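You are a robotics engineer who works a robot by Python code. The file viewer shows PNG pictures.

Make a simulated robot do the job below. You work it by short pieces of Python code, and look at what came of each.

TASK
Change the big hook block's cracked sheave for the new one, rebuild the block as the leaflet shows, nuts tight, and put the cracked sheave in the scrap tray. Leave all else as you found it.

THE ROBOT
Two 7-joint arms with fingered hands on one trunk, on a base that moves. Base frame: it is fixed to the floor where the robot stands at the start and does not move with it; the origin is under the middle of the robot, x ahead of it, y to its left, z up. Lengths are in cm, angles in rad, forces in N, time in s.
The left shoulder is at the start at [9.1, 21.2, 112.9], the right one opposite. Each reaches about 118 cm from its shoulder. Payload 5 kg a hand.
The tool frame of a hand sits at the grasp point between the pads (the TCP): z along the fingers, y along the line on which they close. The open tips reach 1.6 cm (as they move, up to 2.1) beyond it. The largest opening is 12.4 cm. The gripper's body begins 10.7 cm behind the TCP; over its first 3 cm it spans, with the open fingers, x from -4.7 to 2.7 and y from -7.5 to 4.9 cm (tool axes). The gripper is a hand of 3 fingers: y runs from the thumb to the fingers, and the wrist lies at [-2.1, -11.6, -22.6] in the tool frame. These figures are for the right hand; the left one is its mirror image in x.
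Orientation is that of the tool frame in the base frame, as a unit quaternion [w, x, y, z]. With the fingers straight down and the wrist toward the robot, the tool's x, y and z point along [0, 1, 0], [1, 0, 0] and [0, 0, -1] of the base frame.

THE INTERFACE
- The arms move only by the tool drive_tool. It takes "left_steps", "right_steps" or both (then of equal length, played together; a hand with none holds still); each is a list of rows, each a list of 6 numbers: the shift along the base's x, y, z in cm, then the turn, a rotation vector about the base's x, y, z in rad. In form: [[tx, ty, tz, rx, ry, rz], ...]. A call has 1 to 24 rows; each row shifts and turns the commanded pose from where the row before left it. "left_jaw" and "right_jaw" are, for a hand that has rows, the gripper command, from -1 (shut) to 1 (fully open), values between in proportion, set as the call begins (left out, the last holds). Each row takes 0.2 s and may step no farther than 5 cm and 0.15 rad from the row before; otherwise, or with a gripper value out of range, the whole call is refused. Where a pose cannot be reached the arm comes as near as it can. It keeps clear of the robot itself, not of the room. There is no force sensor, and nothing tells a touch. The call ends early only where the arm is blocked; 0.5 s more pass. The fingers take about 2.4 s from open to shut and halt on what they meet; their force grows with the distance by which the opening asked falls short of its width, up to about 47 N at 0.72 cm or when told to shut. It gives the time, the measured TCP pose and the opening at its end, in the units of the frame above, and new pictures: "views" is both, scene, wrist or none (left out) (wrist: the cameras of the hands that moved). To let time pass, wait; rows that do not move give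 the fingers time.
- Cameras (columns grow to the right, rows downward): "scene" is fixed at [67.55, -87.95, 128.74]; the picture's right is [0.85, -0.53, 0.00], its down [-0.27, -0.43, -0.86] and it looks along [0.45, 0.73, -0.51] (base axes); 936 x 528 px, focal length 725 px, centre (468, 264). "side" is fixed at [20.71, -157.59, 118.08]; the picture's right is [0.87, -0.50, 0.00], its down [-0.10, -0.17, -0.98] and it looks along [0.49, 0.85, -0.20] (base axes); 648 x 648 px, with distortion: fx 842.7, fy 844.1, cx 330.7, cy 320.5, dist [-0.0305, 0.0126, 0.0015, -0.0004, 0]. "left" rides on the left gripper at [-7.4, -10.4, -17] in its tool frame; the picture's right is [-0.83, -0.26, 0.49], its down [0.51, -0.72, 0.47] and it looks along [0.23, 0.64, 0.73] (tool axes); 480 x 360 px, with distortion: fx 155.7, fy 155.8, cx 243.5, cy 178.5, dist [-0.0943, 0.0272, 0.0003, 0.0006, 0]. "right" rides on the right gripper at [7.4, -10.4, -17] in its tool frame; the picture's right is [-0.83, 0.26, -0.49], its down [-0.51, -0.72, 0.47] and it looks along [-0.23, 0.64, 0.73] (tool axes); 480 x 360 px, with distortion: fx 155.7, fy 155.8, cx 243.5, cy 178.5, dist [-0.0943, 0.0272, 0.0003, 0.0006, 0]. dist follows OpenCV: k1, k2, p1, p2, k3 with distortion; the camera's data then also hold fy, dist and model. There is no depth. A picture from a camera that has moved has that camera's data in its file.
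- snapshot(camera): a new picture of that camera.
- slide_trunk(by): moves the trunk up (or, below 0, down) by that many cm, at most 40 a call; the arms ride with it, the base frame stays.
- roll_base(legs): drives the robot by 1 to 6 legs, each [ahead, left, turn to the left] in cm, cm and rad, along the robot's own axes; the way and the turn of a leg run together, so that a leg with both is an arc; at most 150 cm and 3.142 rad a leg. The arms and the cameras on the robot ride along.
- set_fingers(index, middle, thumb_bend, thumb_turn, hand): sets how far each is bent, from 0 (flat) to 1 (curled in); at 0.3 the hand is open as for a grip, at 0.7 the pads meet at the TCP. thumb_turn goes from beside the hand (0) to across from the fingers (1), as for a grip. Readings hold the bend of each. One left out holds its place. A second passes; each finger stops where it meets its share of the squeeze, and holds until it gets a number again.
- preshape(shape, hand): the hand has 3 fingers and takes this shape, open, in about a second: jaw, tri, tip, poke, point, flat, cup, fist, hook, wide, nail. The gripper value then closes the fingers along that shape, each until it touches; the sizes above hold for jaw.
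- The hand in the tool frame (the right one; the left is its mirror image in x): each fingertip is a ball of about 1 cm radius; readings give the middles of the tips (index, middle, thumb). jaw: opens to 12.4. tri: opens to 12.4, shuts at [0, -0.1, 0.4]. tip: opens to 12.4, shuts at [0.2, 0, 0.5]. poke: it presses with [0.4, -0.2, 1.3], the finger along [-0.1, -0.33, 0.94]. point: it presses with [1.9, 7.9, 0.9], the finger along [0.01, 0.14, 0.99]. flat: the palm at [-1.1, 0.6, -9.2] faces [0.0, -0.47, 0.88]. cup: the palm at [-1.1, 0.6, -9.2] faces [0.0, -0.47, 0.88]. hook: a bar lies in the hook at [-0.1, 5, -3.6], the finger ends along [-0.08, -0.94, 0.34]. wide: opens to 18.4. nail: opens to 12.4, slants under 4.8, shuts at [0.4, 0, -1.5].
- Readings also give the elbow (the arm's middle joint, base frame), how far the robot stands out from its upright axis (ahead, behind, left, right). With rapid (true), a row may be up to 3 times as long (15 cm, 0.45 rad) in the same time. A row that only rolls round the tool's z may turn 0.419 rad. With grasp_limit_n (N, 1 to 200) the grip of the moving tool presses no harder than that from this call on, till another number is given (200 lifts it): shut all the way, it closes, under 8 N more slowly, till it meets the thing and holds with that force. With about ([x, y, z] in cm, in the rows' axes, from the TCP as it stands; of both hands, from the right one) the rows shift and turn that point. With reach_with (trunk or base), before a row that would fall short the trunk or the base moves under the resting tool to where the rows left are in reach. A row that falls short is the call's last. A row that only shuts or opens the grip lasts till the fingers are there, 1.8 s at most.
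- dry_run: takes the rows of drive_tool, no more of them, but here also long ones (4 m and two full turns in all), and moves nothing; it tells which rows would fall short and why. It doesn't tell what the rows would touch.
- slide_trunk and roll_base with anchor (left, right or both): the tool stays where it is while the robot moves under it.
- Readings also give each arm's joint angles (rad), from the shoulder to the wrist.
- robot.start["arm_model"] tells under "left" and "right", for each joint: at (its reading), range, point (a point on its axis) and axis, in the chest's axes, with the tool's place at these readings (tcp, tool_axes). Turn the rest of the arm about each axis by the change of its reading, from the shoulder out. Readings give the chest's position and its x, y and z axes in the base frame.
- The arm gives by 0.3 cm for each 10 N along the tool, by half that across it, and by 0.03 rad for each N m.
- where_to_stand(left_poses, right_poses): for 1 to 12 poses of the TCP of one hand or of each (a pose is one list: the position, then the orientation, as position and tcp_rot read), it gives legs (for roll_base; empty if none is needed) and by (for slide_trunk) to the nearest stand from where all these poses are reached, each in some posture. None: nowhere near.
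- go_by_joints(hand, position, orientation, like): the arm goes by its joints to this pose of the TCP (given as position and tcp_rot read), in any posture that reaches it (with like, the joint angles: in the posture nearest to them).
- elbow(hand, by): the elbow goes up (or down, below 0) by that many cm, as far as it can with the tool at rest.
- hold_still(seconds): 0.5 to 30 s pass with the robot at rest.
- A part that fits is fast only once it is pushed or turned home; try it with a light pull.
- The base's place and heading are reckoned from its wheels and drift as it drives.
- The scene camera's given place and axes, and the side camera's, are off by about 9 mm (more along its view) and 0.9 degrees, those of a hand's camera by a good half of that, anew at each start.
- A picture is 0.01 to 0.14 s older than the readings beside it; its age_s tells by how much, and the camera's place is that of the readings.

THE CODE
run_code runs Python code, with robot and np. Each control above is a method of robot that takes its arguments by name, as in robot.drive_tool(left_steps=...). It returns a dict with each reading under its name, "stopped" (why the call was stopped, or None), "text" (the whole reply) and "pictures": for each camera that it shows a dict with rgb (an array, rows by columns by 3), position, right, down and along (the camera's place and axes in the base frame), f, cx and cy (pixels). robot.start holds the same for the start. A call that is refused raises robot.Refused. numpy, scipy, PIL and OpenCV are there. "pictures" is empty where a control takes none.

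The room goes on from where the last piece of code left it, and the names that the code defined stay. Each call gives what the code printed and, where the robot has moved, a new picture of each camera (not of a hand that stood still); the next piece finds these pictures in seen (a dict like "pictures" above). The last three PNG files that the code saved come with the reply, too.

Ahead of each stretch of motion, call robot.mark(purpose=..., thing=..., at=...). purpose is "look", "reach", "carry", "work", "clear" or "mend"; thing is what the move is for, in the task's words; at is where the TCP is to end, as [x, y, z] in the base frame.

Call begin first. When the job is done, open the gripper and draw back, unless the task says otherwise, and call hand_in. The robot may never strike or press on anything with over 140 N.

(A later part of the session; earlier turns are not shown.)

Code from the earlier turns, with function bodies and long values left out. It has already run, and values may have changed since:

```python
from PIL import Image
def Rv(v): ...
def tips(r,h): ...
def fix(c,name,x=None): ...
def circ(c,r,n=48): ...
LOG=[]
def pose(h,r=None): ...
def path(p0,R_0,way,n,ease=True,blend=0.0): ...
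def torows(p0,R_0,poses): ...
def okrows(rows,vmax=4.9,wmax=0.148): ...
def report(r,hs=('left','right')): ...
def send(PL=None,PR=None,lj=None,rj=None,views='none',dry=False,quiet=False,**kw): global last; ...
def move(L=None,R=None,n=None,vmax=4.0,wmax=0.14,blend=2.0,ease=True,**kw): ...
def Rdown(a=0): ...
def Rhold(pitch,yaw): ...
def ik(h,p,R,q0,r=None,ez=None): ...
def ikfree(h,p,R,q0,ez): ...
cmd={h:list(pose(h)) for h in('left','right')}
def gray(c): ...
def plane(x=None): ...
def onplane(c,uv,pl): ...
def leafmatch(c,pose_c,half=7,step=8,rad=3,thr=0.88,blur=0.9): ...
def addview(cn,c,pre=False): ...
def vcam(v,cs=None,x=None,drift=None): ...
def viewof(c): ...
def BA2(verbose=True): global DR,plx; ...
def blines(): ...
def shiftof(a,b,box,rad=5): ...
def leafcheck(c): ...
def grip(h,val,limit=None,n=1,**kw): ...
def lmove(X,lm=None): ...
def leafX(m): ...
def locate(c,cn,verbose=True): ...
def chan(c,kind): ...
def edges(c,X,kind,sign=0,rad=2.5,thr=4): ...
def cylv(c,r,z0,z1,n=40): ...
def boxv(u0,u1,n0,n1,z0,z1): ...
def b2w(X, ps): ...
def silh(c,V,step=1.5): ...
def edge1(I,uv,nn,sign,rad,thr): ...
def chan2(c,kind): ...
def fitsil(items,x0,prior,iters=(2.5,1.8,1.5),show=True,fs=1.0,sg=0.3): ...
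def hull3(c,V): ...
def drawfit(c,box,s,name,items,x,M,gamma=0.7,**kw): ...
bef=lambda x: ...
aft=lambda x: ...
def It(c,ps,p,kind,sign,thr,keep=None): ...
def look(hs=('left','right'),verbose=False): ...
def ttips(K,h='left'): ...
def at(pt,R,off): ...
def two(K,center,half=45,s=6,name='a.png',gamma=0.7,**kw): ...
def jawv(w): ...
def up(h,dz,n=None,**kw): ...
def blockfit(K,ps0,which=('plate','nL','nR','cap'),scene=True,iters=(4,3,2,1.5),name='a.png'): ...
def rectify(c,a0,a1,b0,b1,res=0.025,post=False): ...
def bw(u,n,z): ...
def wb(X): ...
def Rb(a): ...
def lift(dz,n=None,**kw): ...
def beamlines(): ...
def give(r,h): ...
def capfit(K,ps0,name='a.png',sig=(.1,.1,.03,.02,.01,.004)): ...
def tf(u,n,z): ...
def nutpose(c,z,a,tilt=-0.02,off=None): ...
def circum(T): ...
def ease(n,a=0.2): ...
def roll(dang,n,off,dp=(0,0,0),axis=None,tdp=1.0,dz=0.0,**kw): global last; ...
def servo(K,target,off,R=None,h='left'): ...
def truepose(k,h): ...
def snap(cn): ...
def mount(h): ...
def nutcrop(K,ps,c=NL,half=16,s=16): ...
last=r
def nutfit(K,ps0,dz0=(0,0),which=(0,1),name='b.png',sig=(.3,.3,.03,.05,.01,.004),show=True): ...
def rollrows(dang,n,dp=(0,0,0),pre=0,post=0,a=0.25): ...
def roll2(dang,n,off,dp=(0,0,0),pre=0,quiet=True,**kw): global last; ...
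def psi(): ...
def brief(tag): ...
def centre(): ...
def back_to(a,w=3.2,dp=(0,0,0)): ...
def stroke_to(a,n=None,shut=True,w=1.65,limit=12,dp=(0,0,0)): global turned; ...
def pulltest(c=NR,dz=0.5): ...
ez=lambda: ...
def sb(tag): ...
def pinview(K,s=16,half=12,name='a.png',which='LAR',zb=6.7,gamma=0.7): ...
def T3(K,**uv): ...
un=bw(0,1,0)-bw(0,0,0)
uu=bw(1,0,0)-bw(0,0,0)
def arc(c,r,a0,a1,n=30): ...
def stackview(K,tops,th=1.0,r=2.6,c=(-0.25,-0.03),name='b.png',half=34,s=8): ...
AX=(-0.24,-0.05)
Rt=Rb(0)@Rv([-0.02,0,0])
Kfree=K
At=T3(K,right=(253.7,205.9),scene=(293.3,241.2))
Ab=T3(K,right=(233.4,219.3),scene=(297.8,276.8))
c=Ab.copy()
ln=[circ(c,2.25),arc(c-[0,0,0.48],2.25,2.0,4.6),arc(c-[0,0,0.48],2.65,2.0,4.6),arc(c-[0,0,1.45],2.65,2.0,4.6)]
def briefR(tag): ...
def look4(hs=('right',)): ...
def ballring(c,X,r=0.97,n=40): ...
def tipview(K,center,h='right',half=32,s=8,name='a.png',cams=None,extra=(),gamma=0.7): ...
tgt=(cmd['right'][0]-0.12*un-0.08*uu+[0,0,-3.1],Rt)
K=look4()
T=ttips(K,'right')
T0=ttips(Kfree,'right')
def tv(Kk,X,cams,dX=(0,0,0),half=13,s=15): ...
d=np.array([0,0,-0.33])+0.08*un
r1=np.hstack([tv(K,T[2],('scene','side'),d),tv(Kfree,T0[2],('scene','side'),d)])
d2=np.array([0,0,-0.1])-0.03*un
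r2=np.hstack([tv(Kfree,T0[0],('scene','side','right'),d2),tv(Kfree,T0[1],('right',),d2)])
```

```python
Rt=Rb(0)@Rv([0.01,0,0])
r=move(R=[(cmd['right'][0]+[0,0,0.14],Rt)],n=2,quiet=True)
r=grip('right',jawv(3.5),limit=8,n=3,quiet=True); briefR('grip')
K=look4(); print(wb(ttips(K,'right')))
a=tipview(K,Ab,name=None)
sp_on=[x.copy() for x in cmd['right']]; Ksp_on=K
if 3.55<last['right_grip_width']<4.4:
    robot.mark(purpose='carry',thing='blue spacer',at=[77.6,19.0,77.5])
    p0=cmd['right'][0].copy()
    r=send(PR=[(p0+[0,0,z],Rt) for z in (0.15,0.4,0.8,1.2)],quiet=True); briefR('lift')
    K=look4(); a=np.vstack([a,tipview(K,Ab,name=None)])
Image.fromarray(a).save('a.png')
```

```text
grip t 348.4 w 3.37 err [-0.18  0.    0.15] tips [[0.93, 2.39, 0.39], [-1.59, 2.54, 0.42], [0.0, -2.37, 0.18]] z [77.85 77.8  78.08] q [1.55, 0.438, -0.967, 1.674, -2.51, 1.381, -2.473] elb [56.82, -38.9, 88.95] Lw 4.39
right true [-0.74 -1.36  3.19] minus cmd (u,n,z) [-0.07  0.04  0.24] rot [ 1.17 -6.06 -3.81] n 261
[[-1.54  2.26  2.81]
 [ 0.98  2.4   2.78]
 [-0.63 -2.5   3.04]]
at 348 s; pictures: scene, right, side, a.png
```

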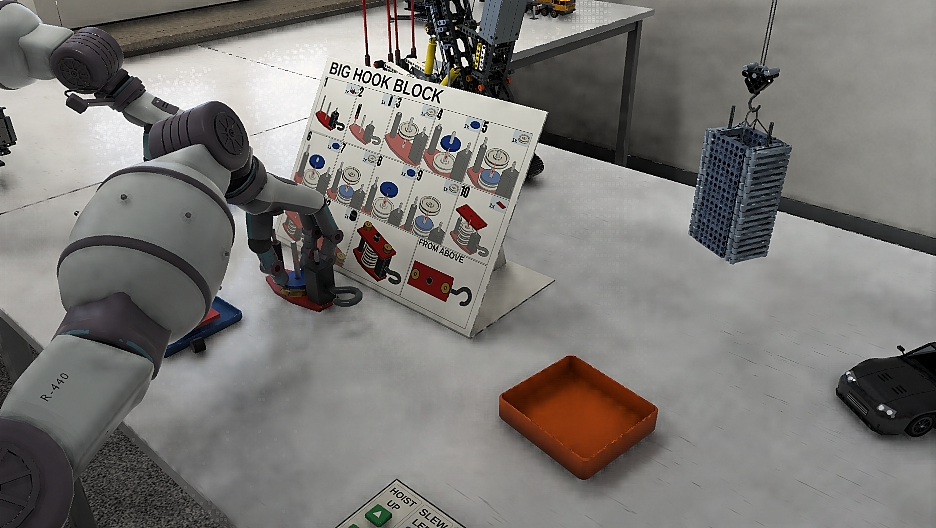

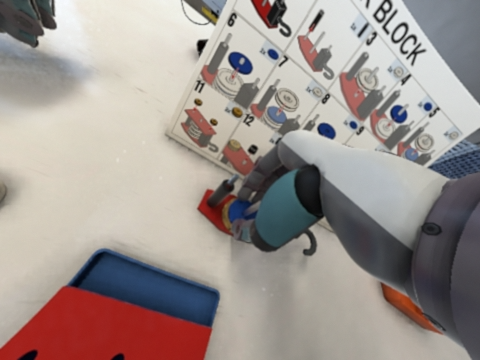

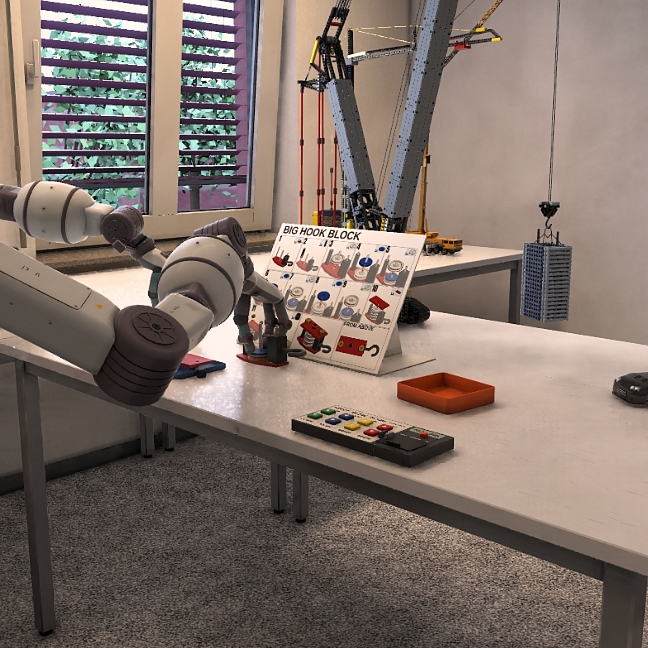

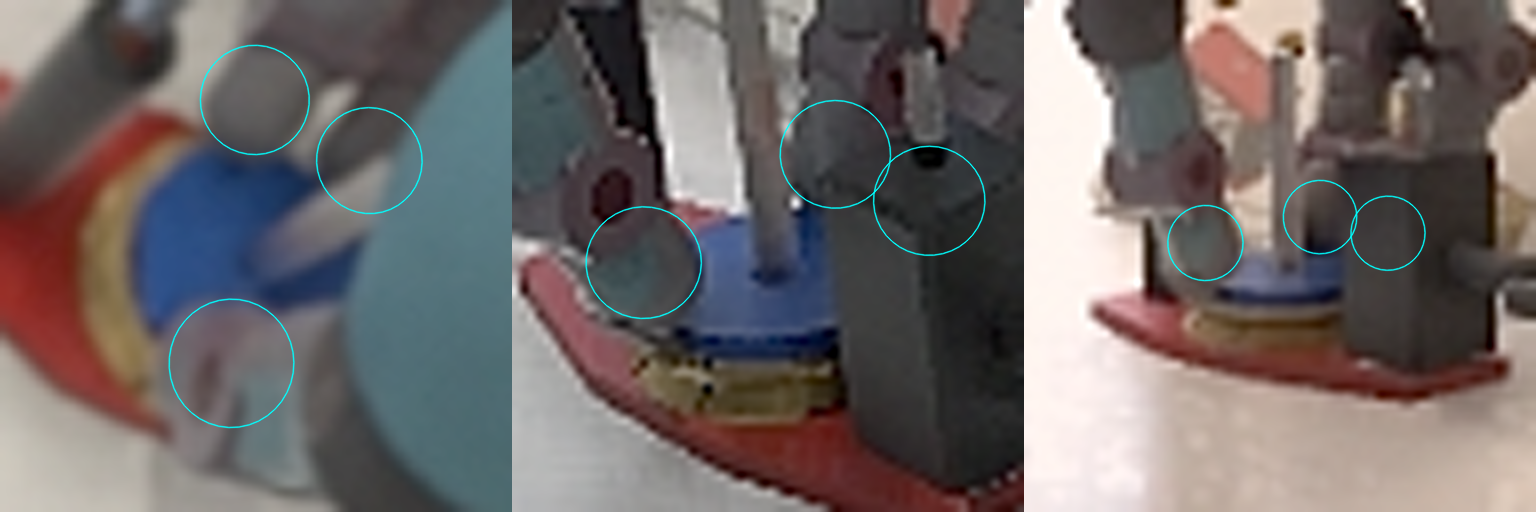

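```python
seen_=set()
for r_,c_ in LOG:
    if r_.get('left_shape')=='nail':
        k=(r_['left_grip_width'])
        if k in seen_: continue
        seen_.add(k); print(r_['t'],r_['left_grip_width'],r_['left_fingertips'],r_['left_bend'])
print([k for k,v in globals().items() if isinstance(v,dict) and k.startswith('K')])
```

```text
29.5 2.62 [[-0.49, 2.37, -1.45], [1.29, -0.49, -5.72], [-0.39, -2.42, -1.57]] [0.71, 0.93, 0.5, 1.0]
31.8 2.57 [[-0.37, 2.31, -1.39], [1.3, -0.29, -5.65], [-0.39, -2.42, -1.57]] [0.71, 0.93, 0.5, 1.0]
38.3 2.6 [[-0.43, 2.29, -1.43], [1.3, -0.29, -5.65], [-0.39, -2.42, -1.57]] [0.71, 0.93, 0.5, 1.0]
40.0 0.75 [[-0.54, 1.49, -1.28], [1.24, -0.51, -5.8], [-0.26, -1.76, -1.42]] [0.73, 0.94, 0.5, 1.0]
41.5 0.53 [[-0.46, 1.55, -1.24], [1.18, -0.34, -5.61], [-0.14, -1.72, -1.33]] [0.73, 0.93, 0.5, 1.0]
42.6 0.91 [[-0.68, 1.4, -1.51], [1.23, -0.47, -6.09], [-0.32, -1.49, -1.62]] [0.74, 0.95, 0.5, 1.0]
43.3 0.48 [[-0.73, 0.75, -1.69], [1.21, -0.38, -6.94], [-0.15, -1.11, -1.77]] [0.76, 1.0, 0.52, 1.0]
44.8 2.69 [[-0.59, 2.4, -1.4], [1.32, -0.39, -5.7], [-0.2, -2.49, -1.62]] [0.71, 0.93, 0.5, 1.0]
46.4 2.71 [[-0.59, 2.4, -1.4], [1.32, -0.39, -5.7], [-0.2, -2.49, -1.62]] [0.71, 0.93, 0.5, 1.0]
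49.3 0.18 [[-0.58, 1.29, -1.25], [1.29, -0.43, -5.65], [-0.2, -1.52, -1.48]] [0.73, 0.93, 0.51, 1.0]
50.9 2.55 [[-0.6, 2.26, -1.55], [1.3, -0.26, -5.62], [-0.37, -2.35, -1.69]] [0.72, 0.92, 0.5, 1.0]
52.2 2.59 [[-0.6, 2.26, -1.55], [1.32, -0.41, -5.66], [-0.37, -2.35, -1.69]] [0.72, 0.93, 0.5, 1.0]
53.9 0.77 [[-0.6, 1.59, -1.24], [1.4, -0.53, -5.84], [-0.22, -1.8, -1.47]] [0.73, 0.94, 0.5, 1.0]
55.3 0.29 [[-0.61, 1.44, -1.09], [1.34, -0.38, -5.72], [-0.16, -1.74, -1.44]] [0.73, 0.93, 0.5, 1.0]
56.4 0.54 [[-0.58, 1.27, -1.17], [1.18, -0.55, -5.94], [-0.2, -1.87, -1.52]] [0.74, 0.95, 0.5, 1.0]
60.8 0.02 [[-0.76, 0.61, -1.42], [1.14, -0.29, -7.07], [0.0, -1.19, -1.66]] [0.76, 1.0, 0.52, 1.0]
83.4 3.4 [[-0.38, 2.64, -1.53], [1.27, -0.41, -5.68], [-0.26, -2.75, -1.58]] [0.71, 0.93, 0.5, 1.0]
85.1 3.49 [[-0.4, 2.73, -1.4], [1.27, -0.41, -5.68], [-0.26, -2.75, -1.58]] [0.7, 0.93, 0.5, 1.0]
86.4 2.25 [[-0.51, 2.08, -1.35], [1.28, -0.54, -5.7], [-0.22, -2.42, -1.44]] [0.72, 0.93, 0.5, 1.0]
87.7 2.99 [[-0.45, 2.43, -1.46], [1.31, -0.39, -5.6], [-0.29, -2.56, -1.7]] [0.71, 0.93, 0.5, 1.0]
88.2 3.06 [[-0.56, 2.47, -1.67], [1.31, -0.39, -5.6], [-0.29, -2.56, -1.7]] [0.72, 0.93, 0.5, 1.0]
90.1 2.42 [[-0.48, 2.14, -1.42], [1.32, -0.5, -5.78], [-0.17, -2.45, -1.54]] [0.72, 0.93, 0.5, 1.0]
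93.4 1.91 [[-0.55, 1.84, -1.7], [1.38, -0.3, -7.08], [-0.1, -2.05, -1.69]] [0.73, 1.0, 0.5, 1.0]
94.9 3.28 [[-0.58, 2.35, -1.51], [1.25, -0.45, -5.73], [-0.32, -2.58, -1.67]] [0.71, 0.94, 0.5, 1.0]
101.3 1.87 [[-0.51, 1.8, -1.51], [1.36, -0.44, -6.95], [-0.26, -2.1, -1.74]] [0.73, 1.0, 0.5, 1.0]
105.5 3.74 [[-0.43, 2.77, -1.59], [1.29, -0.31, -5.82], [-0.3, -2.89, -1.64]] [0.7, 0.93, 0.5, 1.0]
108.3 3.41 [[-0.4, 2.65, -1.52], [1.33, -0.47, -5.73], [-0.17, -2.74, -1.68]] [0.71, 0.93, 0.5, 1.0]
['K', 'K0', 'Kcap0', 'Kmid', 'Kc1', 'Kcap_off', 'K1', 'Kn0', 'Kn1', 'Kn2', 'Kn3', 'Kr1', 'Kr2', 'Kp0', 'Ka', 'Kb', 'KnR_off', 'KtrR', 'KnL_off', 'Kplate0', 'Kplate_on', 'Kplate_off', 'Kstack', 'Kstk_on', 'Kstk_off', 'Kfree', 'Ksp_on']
at 348 s; pictures: none, as the robot has not moved
```

```python
robot.mark(purpose='mend',thing='blue spacer',at=[float(v) for v in bw(*AX,1.5)])
p0=cmd['right'][0].copy()
NOR=np.array([0.36,-0.05,-1.5])
Rt=Rb(0)@Rv([-0.02,0,0])
top=(np.r_[(at(Ab,Rt,NOR)+[0.18,0,0])[:2],84.5],Rt)
r=move(R=[(p0+[0,0,2],cmd['right'][1]),top],n=6,rj=jawv(4.8),quiet=True)
last=robot.preshape(shape='nail',hand='right'); briefR('nail')
r=move(R=[(top[0]+[0,0,-1],Rt)],n=5,rj=jawv(4.8),grasp_limit_n=8,quiet=True); briefR('open4.8')
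K=look4(); T=ttips(K,'right'); print(wb(T))
tipview(K,(T[0]+T[2])/2,half=36,s=7,gamma=0.55);
Image.fromarray(np.hstack([tv(K,T[2],('scene','side')),tv(K,T[0],('scene','right'))])).save('b.png')
```

```text
nail t 351.4 w 12.27 err [-0.25  0.01  0.01] tips [[-0.01, 7.04, 0.37], [-1.26, -0.29, -5.49], [-0.04, -7.23, 0.21]] z [84.29 89.99 84.15] q [1.609, 0.449, -0.932, 1.71, -2.47, 1.442, -2.478] elb [57.69, -39.36, 91.24] Lw 4.47
open4.8 t 352.9 w 5.12 err [-0.18 -0.08  0.04] tips [[0.27, 3.4, -1.32], [-1.24, -0.45, -5.71], [0.23, -3.61, -1.44]] z [84.93 89.23 84.91] q [1.6, 0.45, -0.937, 1.703, -2.477, 1.426, -2.478] elb [57.83, -39.32, 91.09] Lw 4.47
right true [ 0.12 -1.09  8.5 ] minus cmd (u,n,z) [0.02 0.02 0.15] rot [-0.33 -4.24 -4.04] n 188
[[-0.06  3.5   9.93]
 [ 1.42 -0.46 14.23]
 [-0.05 -3.51  9.88]]
at 353 s; pictures: scene, right, side, a.png, b.png
```

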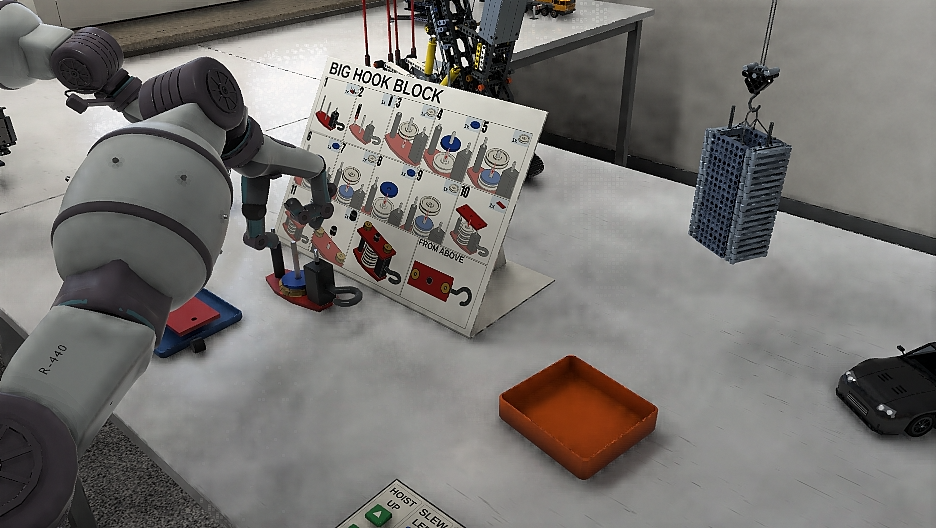

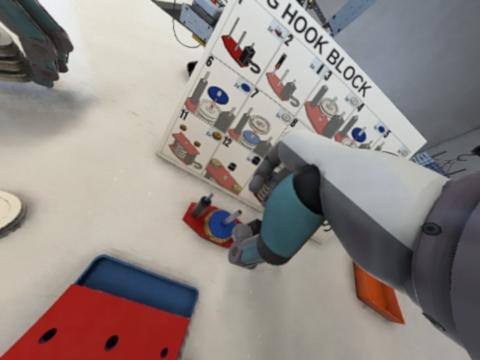

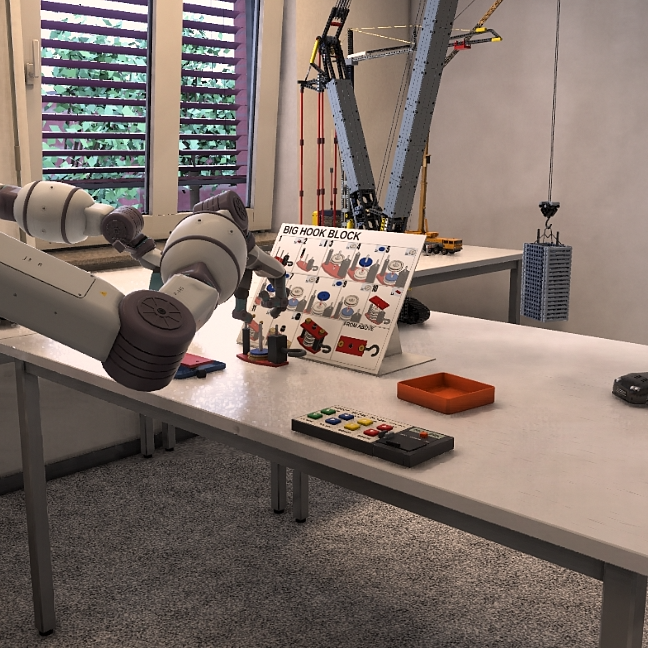

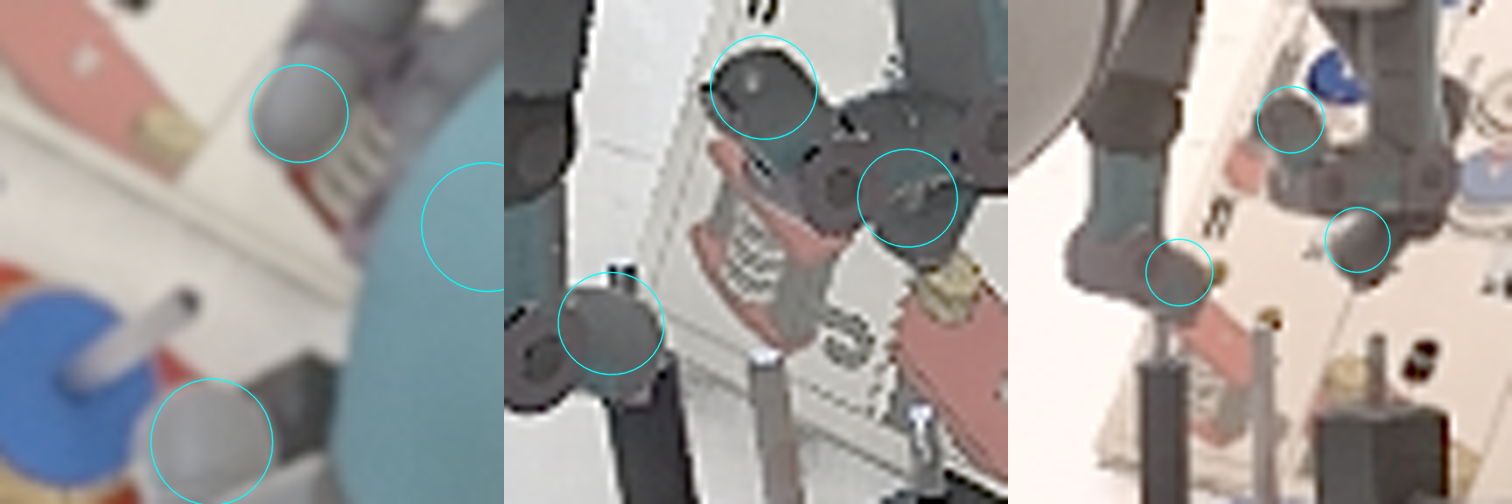

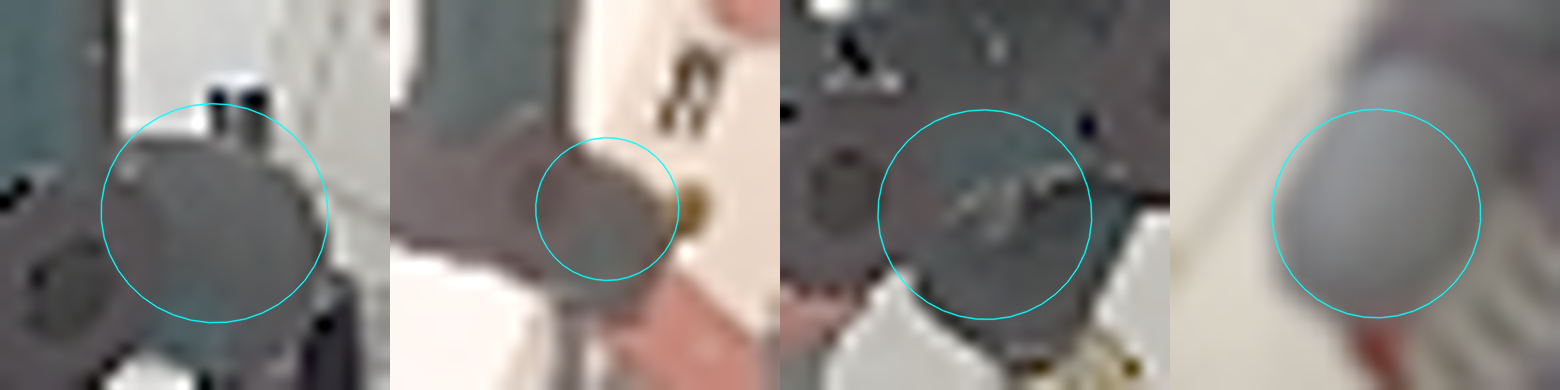

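```python
for nm in ['K0','Kcap0','Kmid','Kc1','Kcap_off','K1','Kn0','Kn1','Kn2','Kn3','Kr1','Kr2','Kp0']:
    k=globals()[nm]; 
    try: print(nm,list(k.keys()),np.round(wb(k['left']['tp'][0]),2), np.round(k['left']['tp'][1][:2,1],2))
    except Exception as e: print(nm,list(k.keys())[:4])
ims=[]
for nm in ['Kcap0','Kmid','Kc1','Kcap_off','K1','Kn0','Kn1','Kn2','Kn3','Kr1','Kr2','Kp0']:
    k=globals()[nm]
    try:
        p,R=k['left']['tp']; ims.append(two({'right':k['right']},p+R@np.array([0,0,-1.5]),half=32,s=6,gamma=0.6,name=None))
    except Exception as e: pass
while len(ims)%4: ims.append(ims[0]*0)
Image.fromarray(np.vstack([np.hstack(ims[i:i+4]) for i in range(0,len(ims),4)])).save('a.png')
Image.fromarray(np.hstack([two({k:K[k]},(T[0]+T[2])/2,half=hh,s=ss,gamma=0.45,name=None) for k,hh,ss in(('scene',36,11),('side',22,18))])).save('b.png')
```

```text
K0 ['left', 'right'] [-0.5   0.35  6.31] [ 0.99 -0.12]
Kcap0 ['left', 'right'] [-0.41  0.43  6.38] [ 1.   -0.02]
Kmid ['left', 'right'] [-0.43  0.39  7.78] [ 1.   -0.02]
Kc1 ['left', 'right'] [-0.57  0.34  6.46] [ 1.   -0.02]
Kcap_off ['left', 'right'] [-0.5   0.34  8.26] [ 1.   -0.02]
K1 ['left', 'right'] [-6.29 -6.64 14.1 ] [ 0.78 -0.62]
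Kn0 ['left', 'right', 'scene'] [-4.82  0.05  8.5 ] [ 0.69 -0.72]
Kn1 ['left', 'right', 'scene'] [-4.84  0.56  6.21] [ 0.67 -0.75]
Kn2 ['left', 'right', 'scene'] [-5.27  0.07  6.29] [0.71 0.7 ]
Kn3 ['left', 'right', 'scene'] [4.41 0.06 8.81] [ 0.9  -0.43]
Kr1 ['left', 'right', 'scene'] [4.51 0.29 6.3 ] [ 0.9  -0.43]
Kr2 ['left', 'right', 'scene'] [ 4.42 -0.14  6.32] [0.73 0.69]
Kp0 ['left', 'right', 'scene'] [ 4.83 -0.41  8.56] [ 0.89 -0.45]
at 353 s; pictures: a.png, b.png
```

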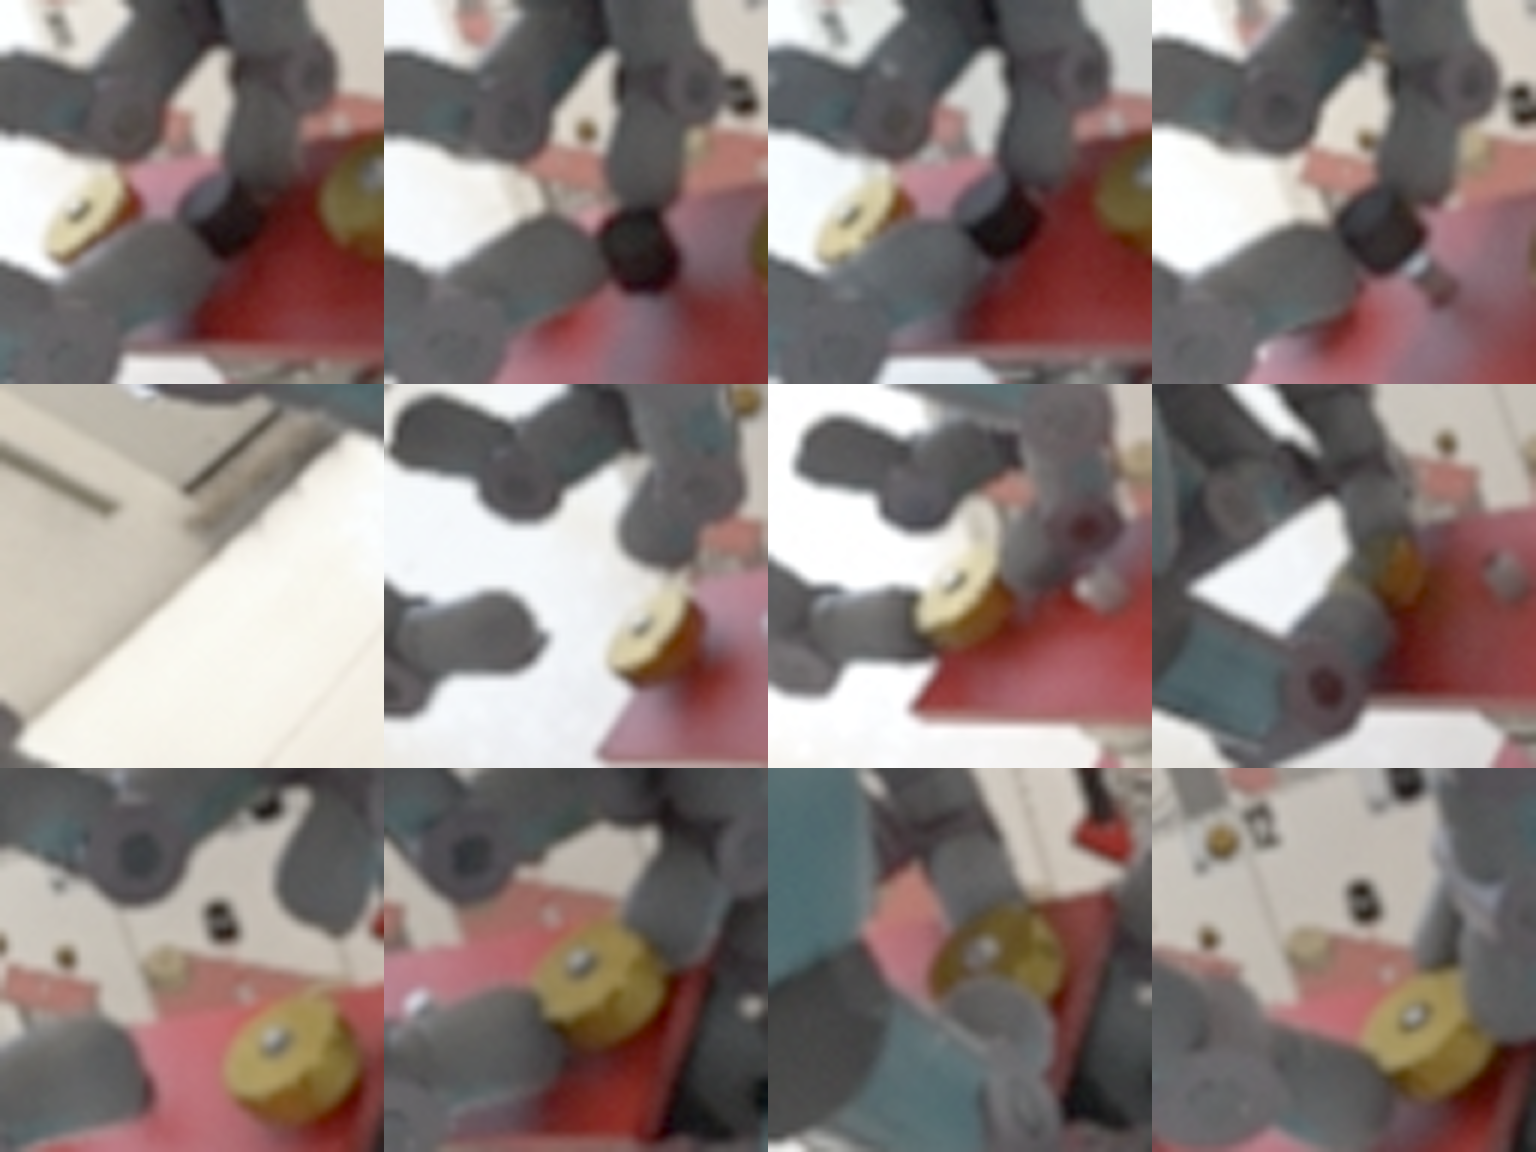

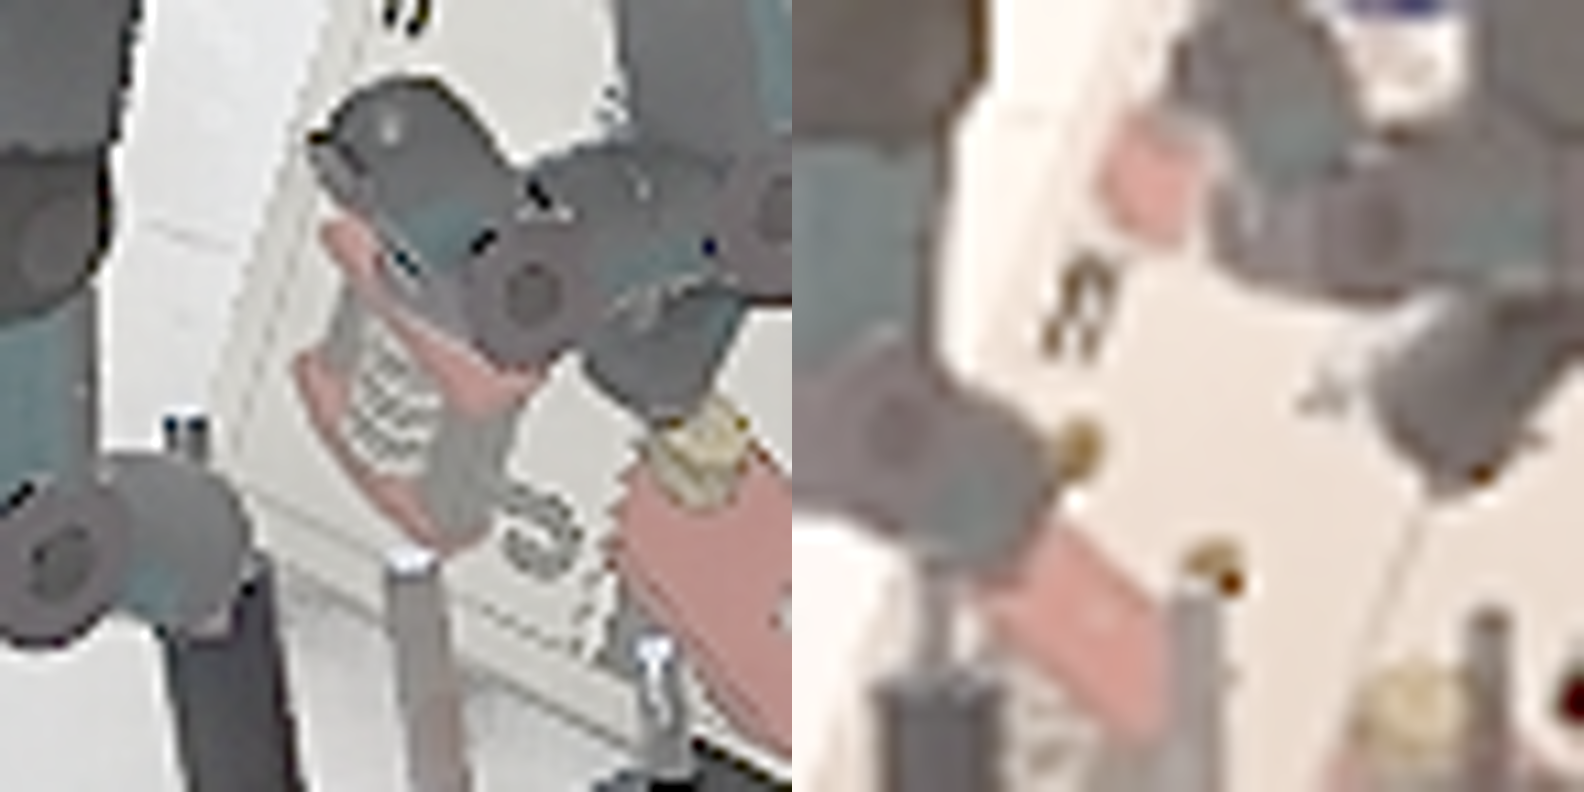

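```python
def zoomat(K,X,half=10,s=20,cams=None,name='a.png',gamma=0.7,**kw):
    Xs=np.atleast_2d(X); KK={k:K[k] for k in (cams or K)}
    Image.fromarray(np.vstack([two(KK,x,half=half,s=s,gamma=gamma,grid=2 if half<9 else 4,name=None,pts=x[None],**kw) for x in Xs])).save(name)
zoomat(K,[At,Ab],half=10,s=22)
```

```text
at 353 s; pictures: a.png
```

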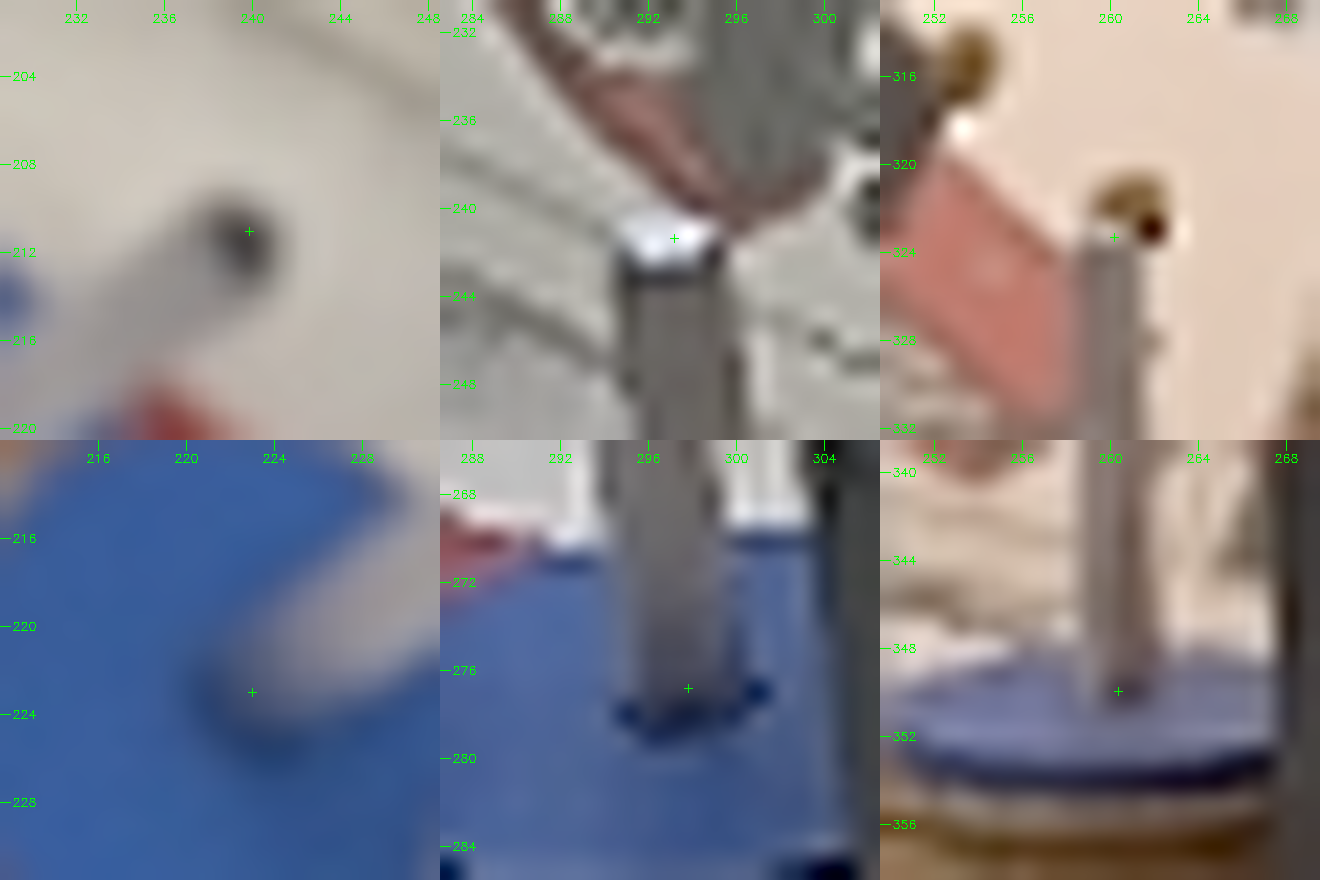

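```python
At=T3(K,right=(239.2,211.6),scene=(292.8,241.5)); Ab=T3(K,right=(223.2,223.3),scene=(297.5,277.2))
Ax=(At+Ab)/2
Rt=Rb(0)@Rv([0.012,0,0])
NOR=np.array([0.28,-0.06,-1.45])
tgt=servo(K,np.r_[Ab[:2]*0.7+At[:2]*0.3,78.97],NOR,Rt,h='right')
robot.mark(purpose='reach',thing='blue spacer',at=[float(v) for v in tgt[0]])
r=move(R=[tgt],n=8,rj=jawv(3.5),quiet=True); briefR('down')
K=look4(('left','right')); T=ttips(K,'right'); print(wb(T),wb(Ab))
tipview(K,Ab+[0,0,1],half=26,s=7,gamma=0.55);
Image.fromarray(np.hstack([two({k:K[k]},Ab+[0,0,1],half=hh,s=ss,gamma=0.5,name=None) for k,hh,ss in(('scene',30,13),('side',20,19.5))])).save('b.png')
```

```text
[93.76 -0.29 82.82] blk [-0.28 -0.13  7.69] [[0.2, -0.2], [-0.2, 0.2]]
[93.72 -0.42 77.2 ] blk [-0.14 -0.17  2.07] [[-0.1, 0.1], [0.1, -0.1]]
down t 355.0 w 3.54 err [-0.27  0.1   0.15] tips [[0.49, 2.74, -1.44], [-1.24, -0.47, -5.67], [0.27, -2.78, -1.7]] z [78.91 83.18 79.25] q [1.546, 0.445, -0.974, 1.662, -2.506, 1.37, -2.482] elb [56.77, -39.16, 88.63] Lw 4.47
left true [-36.07   3.79   3.4 ] minus cmd (u,n,z) [-0.31 -0.01  0.35] rot [ 4.86 -4.94  4.96] n 64
right true [-0.15 -1.33  2.4 ] minus cmd (u,n,z) [-0.1   0.05  0.19] rot [-6.02 -1.48 -3.54] n 282
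[[-0.51  2.67  3.83]
 [ 1.18 -0.49  8.11]
 [-0.31 -2.85  4.16]] [-0.14 -0.17  2.07]
at 355 s; pictures: scene, right, side, a.png, b.png
```

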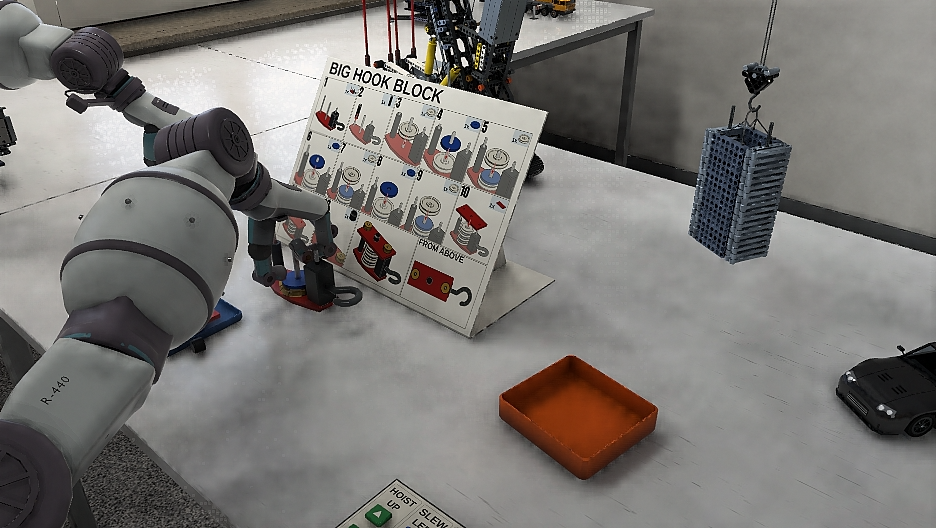

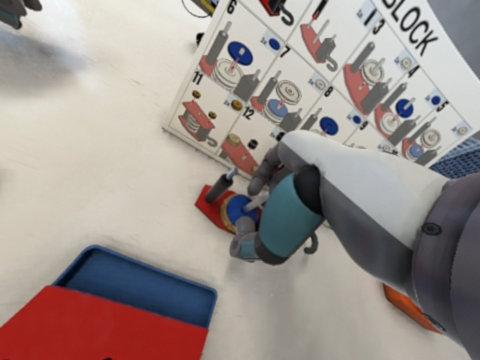

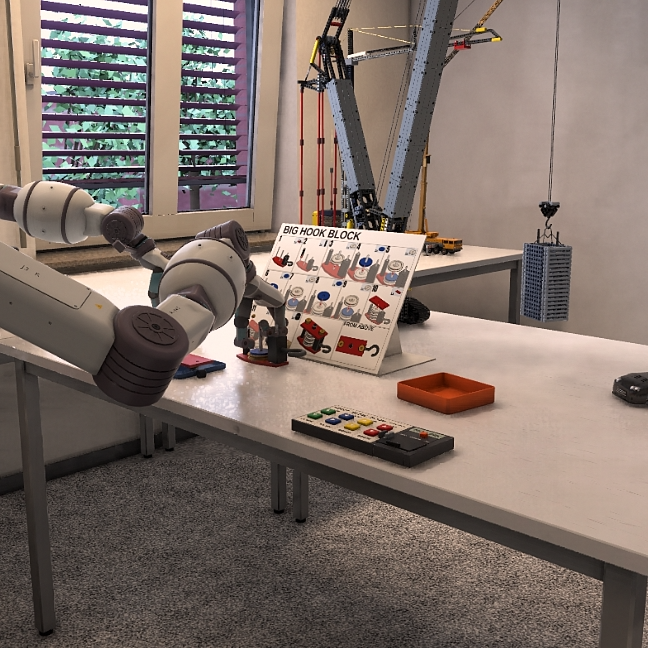

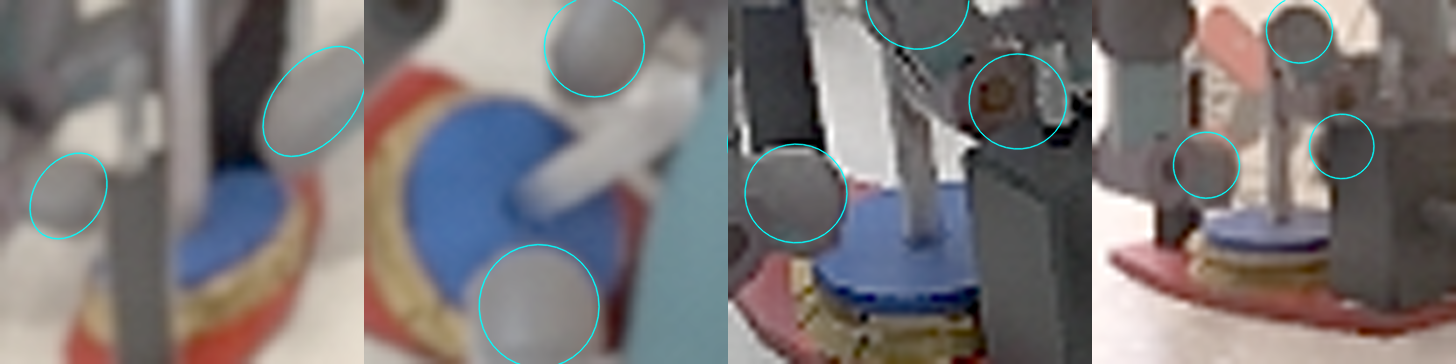

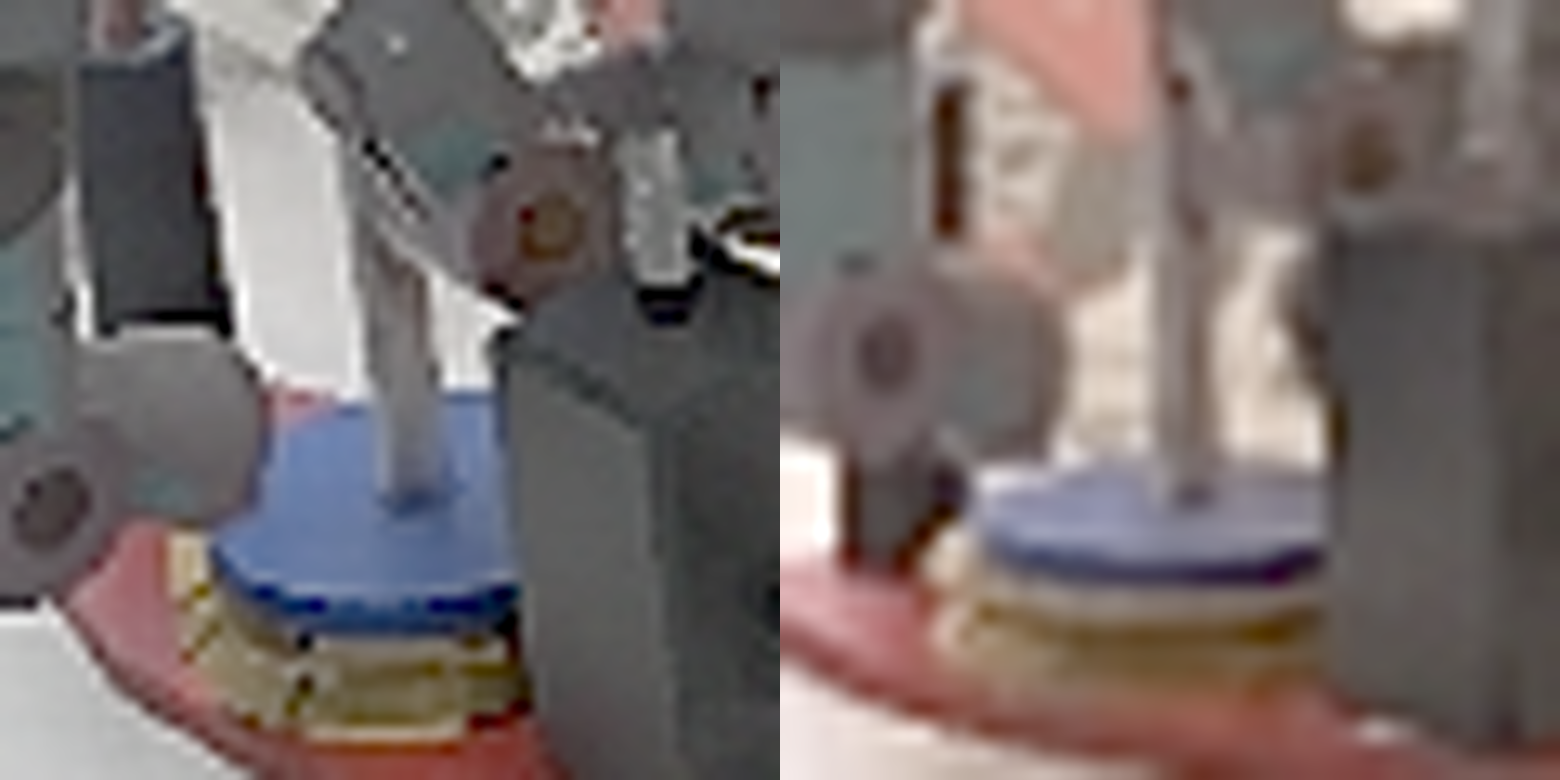

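```python
c=cmd['right'][0]+cmd['right'][1]@NOR
Rt=Rb(0)@Rv([-0.025,0,0])
tgt=(at(c-0.08*un+0.22*uu+[0,0,-1.05],Rt,NOR),Rt)
r=move(R=[tgt],n=4,rj=jawv(3.95),quiet=True); briefR('down')
K=look4(('left','right')); T=ttips(K,'right'); print(wb(T),wb(Ab))
def nailview(K,z=0.5):
    tipview(K,Ab+[0,0,z],half=26,s=7,gamma=0.55);
    Image.fromarray(np.hstack([two({k:K[k]},Ab+[0,0,z],half=hh,s=ss,gamma=0.5,name=None) for k,hh,ss in(('scene',30,13),('side',20,19.5))])).save('b.png')
nailview(K)
```

```text
down t 356.2 w 3.91 err [-0.08  0.08  0.04] tips [[0.39, 2.94, -1.47], [-1.24, -0.47, -5.67], [0.38, -3.06, -1.7]] z [77.89 82.   77.98] q [1.515, 0.457, -0.965, 1.681, -2.546, 1.33, -2.477] elb [55.78, -39.54, 87.64] Lw 4.47
left true [-36.08   3.79   3.42] minus cmd (u,n,z) [-0.32 -0.01  0.37] rot [ 4.89 -4.91  4.95] n 65
right true [ 0.1  -1.38  1.36] minus cmd (u,n,z) [-0.07  0.04  0.2 ] rot [-2.32 -2.34 -2.74] n 277
[[-0.15  2.78  2.93]
 [ 1.46 -0.75  7.05]
 [-0.16 -3.23  3.  ]] [-0.14 -0.17  2.07]
at 356 s; pictures: scene, right, side, a.png, b.png
```

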